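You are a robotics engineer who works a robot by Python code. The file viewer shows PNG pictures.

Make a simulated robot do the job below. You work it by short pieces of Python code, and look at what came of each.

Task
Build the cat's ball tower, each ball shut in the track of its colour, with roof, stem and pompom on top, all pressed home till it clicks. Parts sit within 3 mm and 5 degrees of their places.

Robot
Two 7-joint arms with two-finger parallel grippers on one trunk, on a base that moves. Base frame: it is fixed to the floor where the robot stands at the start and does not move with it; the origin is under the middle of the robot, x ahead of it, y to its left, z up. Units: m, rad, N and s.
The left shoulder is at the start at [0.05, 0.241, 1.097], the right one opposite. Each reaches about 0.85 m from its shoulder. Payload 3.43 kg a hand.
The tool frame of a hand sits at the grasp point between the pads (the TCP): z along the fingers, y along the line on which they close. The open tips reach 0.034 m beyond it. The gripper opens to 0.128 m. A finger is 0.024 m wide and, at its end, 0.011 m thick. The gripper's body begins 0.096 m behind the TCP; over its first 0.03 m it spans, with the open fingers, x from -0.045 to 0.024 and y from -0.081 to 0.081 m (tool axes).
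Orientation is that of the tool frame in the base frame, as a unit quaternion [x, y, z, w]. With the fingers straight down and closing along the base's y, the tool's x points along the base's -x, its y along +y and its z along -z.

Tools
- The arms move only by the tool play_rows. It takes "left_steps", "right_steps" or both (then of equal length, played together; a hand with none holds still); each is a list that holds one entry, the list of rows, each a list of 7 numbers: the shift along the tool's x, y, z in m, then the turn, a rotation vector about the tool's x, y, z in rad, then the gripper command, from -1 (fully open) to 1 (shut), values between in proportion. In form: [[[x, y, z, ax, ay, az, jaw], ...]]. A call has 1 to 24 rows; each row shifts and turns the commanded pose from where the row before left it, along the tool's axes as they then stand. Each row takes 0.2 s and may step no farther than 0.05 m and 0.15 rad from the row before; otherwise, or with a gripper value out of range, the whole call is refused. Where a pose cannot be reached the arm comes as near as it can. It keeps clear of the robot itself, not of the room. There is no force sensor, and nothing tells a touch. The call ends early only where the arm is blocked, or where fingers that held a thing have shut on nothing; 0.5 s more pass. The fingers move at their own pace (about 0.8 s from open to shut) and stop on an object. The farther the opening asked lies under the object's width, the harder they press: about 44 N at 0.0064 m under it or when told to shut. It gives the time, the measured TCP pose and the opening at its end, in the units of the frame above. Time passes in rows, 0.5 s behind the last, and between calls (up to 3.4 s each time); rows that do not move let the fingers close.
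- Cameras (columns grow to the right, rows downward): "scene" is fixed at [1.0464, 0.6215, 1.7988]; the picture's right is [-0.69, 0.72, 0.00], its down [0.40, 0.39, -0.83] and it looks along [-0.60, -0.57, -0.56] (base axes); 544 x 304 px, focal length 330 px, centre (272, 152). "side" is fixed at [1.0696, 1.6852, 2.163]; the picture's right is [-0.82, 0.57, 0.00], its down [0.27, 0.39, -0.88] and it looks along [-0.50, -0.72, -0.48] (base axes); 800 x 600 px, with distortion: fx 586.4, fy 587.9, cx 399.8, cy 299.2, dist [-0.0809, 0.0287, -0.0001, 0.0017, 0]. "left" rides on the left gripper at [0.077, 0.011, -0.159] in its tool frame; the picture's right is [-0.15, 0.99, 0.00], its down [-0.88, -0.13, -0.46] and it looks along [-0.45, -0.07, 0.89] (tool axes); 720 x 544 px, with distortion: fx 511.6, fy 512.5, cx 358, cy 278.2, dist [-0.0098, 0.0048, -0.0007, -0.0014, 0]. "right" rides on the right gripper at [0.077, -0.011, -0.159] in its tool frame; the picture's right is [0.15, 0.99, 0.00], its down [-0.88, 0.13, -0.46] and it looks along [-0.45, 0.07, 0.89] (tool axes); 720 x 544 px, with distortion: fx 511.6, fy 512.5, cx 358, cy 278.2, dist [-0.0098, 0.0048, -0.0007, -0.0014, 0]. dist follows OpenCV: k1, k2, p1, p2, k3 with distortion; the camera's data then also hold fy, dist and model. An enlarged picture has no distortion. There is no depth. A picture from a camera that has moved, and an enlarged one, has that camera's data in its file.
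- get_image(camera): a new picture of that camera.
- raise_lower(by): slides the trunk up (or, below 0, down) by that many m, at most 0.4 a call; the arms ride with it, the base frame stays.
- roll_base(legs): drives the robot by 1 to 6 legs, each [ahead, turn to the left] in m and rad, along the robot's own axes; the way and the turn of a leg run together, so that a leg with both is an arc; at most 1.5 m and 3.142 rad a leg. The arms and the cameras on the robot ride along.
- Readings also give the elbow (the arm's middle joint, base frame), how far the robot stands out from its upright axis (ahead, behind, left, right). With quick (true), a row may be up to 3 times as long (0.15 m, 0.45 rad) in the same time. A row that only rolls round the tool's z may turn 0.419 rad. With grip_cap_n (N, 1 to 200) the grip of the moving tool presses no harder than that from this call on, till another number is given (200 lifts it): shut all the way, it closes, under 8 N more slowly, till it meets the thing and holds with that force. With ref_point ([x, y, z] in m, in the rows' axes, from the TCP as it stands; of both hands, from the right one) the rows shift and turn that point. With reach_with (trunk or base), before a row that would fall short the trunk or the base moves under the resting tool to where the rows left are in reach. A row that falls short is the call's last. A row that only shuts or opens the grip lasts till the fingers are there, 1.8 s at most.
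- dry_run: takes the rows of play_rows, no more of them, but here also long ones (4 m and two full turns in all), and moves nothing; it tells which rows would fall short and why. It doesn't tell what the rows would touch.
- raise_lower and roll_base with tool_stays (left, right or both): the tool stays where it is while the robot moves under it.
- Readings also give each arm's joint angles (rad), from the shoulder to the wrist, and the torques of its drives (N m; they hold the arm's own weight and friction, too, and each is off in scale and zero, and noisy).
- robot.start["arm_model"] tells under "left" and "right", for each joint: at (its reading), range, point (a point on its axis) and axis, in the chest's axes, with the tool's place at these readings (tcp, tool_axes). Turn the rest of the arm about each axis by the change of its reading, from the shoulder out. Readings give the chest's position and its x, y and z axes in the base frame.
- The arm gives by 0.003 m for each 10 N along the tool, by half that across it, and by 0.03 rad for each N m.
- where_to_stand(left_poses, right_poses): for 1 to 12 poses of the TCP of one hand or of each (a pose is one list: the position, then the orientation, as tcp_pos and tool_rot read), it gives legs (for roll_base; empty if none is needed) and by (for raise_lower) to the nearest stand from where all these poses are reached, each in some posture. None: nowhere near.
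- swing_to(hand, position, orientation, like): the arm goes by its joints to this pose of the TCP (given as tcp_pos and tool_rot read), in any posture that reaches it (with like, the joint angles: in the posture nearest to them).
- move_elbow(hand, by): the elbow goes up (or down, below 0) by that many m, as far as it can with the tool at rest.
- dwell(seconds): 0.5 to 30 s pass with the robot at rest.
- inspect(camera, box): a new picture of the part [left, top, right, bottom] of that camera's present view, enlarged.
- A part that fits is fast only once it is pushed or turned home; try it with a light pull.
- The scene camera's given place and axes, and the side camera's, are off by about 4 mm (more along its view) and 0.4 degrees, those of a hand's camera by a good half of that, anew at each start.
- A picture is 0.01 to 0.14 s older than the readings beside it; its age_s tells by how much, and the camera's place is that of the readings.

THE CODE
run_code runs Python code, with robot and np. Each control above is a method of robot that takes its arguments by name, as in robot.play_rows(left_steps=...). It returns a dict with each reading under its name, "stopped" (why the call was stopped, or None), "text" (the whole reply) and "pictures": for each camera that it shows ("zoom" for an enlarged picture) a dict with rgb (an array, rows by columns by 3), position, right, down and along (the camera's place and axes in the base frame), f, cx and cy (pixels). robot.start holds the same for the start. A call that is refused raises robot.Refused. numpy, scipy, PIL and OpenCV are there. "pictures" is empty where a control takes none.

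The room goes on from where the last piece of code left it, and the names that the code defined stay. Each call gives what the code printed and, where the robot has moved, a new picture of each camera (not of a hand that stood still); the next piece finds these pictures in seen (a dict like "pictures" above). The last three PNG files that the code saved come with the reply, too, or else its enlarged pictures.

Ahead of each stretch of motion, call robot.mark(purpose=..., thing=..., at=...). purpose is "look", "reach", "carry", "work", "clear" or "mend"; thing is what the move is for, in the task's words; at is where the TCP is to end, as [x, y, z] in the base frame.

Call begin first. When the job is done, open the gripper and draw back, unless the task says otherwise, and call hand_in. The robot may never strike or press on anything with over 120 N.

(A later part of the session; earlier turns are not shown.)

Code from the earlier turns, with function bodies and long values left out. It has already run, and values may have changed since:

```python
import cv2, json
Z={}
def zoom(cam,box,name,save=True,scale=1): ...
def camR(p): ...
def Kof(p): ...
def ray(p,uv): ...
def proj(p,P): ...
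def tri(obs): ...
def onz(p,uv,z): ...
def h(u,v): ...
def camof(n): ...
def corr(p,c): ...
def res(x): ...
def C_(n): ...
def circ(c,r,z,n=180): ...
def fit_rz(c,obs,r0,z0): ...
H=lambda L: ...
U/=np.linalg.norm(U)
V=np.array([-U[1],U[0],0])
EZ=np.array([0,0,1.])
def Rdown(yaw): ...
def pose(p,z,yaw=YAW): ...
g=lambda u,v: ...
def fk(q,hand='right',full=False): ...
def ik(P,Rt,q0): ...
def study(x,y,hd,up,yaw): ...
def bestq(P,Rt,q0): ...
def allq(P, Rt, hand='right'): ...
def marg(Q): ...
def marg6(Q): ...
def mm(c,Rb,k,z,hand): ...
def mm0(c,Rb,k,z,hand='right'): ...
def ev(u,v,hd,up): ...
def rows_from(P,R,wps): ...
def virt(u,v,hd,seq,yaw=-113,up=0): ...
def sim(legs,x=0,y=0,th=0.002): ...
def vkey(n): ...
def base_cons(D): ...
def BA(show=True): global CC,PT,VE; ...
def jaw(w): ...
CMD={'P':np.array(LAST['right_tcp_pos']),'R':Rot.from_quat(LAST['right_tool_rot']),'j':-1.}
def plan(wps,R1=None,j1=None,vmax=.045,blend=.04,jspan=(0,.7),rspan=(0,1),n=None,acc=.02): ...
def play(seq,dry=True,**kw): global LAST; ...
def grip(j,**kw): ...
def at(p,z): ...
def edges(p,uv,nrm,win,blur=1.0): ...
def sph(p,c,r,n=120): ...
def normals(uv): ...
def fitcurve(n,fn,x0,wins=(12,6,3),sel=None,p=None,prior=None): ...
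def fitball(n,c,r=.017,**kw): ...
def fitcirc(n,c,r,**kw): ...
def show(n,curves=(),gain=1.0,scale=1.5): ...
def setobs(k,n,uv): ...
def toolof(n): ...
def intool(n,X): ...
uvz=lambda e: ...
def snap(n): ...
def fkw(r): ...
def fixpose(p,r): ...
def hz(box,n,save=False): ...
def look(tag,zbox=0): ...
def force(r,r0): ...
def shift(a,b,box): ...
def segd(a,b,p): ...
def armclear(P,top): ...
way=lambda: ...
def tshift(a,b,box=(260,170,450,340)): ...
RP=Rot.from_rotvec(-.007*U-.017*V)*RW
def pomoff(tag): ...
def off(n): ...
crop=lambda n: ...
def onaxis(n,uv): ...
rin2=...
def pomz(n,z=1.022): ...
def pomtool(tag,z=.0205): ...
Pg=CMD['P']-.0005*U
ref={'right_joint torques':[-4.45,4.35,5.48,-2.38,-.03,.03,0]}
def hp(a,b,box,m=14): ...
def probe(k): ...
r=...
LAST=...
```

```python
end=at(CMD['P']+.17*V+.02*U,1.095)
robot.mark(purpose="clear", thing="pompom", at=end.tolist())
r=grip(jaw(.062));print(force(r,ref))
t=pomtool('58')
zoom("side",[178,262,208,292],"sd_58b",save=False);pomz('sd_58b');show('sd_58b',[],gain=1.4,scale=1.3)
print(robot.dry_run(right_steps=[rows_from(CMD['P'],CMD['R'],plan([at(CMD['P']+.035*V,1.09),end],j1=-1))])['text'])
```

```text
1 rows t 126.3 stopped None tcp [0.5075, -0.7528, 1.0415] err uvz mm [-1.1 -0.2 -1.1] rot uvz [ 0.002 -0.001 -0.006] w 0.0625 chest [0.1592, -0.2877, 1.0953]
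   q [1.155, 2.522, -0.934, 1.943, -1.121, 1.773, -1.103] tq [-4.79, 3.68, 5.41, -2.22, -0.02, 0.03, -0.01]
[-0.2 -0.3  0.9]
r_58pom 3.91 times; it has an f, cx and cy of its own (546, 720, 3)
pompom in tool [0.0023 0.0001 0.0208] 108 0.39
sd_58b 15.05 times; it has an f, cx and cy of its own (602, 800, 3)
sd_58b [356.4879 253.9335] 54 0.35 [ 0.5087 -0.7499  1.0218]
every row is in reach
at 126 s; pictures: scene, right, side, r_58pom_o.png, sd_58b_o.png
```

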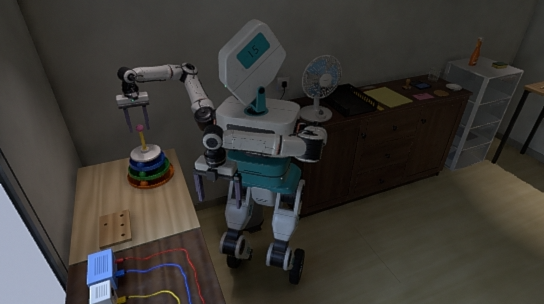

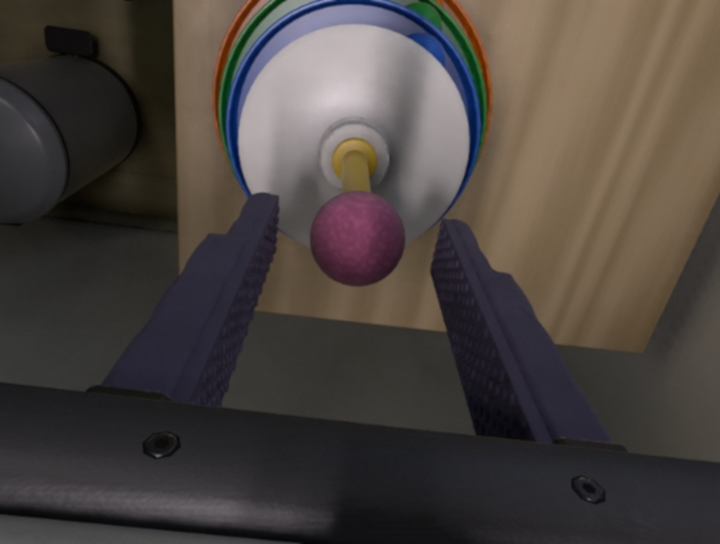

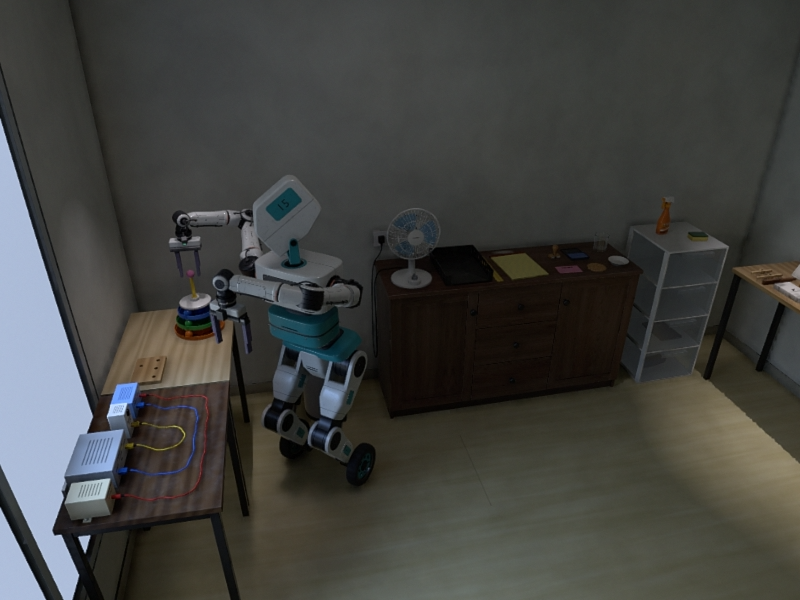

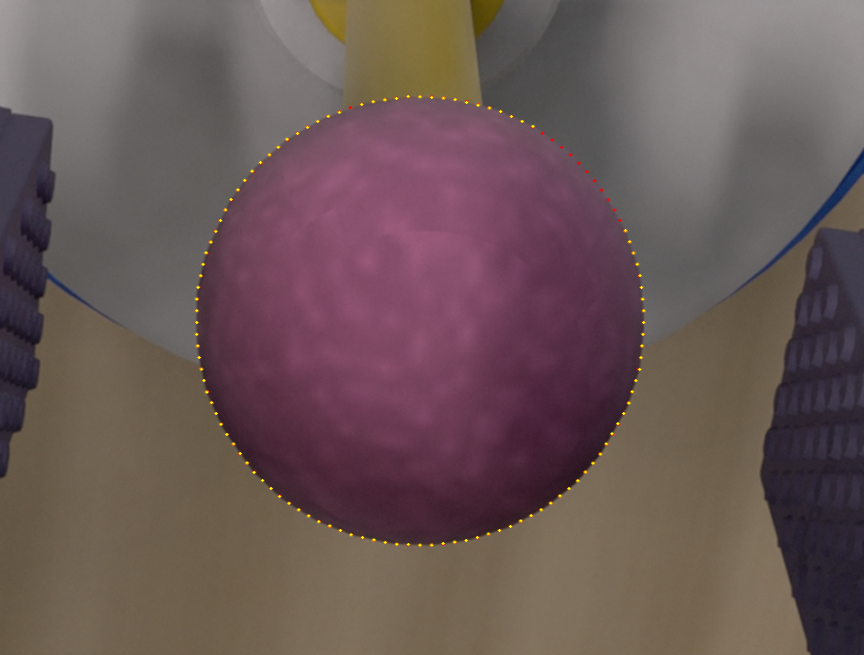

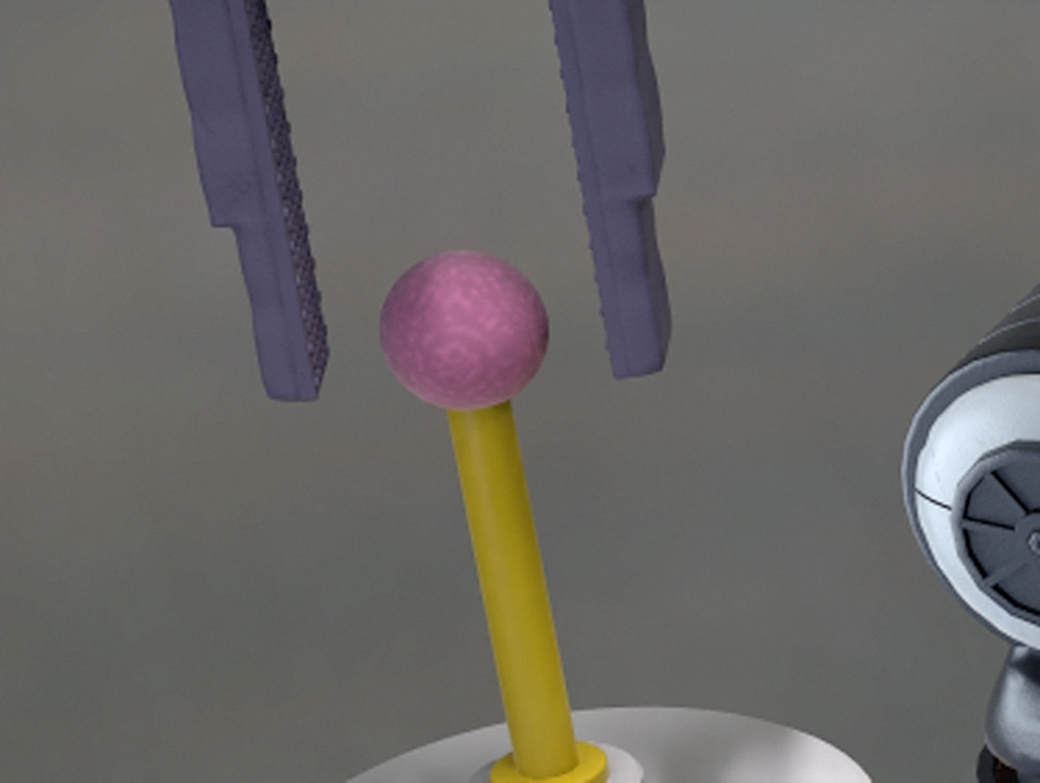

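```python
r=play(plan([at(CMD['P']+.035*V,1.09),end],j1=-1,vmax=.04),grip_cap_n=200);print(r['right_elbow'])
Tf=np.array([.5083,-.7503,0])
cs=[circ(Tf,.1146,.763,90),circ(Tf,.0996,.808,90),circ(Tf,.0847,.853,90),circ(Tf,.0697,.8865,90),circ(Tf,.013,.9095,20)]
zoom("side",[165,262,235,345],"sd_end",save=False);show('sd_end',cs,gain=1.3)
zoom("scene",[110,118,190,194],"sc_end",save=False);show('sc_end',[],gain=1.3,scale=2.2)
zoom("side",[120,335,180,390],"sd_endboard",save=False);print('board shift px',shift('sd_small','sd_endboard',(490,470,560,540)))
```

```text
7 rows t 128.1 stopped None tcp [0.5894, -0.6027, 1.0927] err uvz mm [-3.6 -0.1 -2.3] rot uvz [ 0.001 -0.006 -0.007] w 0.1279 chest [0.1591, -0.2876, 1.0952]
   q [0.667, 2.313, -0.351, 1.946, -0.895, 1.724, -0.627] tq [0.97, 7.07, 4.6, -3.38, -0.06, -0.07, -0.06]
[0.3247, -0.7365, 1.2676]
sd_end 7.17 times; it has an f, cx and cy of its own (602, 800, 3)
sc_end 4.00 times; it has an f, cx and cy of its own (304, 544, 3)
sd_endboard 10.67 times; it has an f, cx and cy of its own (602, 800, 3)
board shift px (0.8, -0.0, 1.0)
at 128 s; pictures: scene, right, side, sd_end_o.png, sc_end_o.png
```

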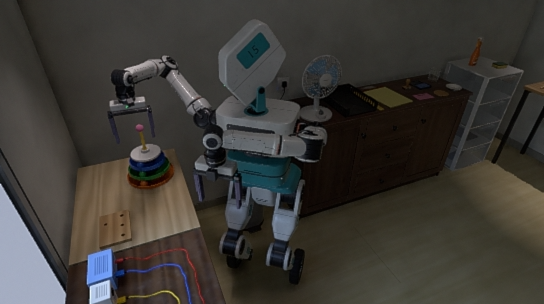

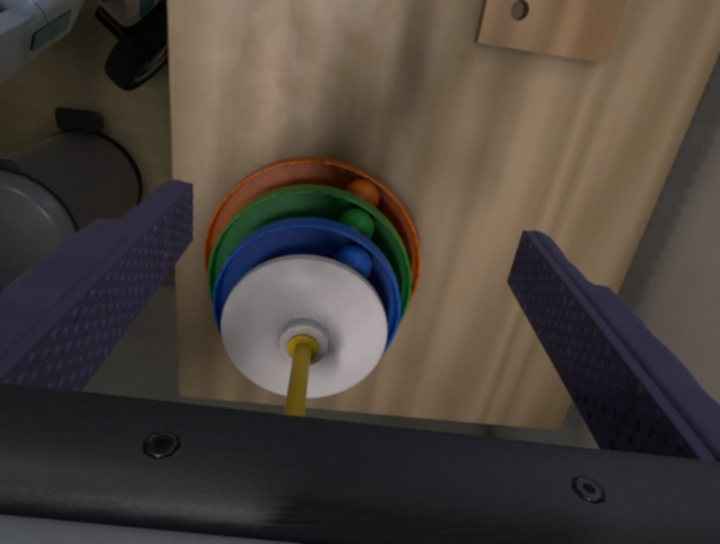

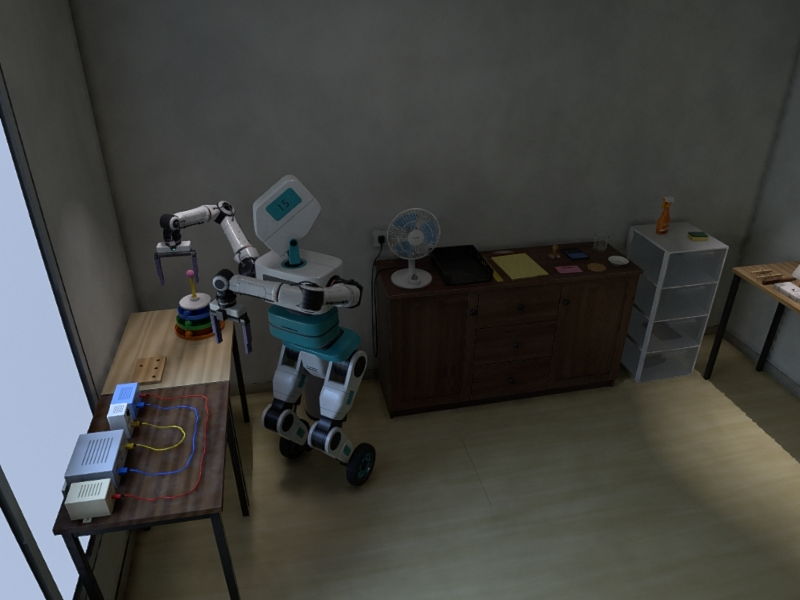

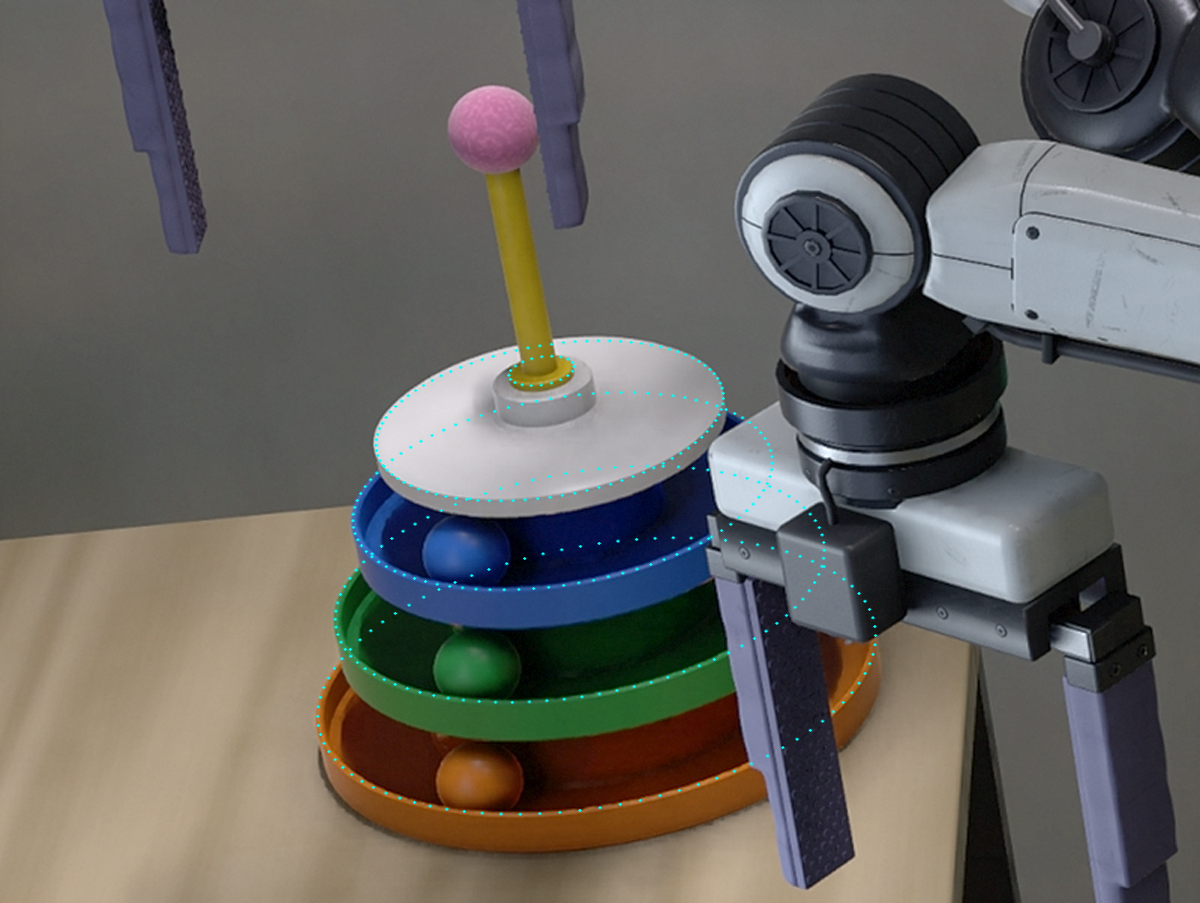

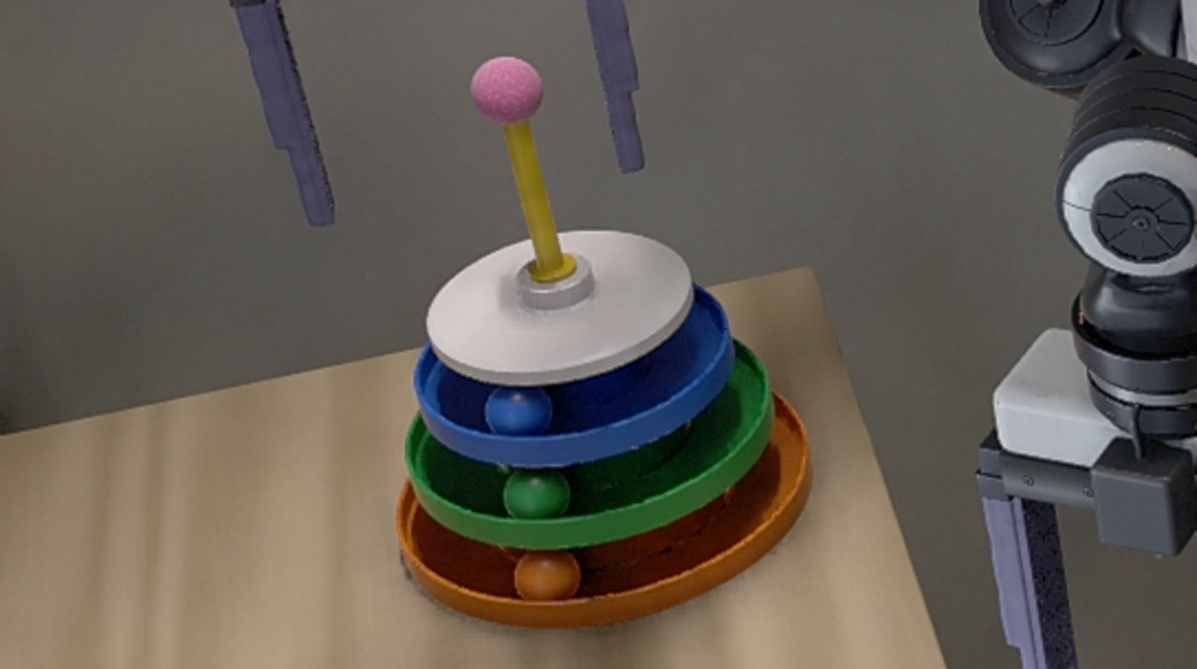

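Request:
hand_in()

```text
Handed in.
```

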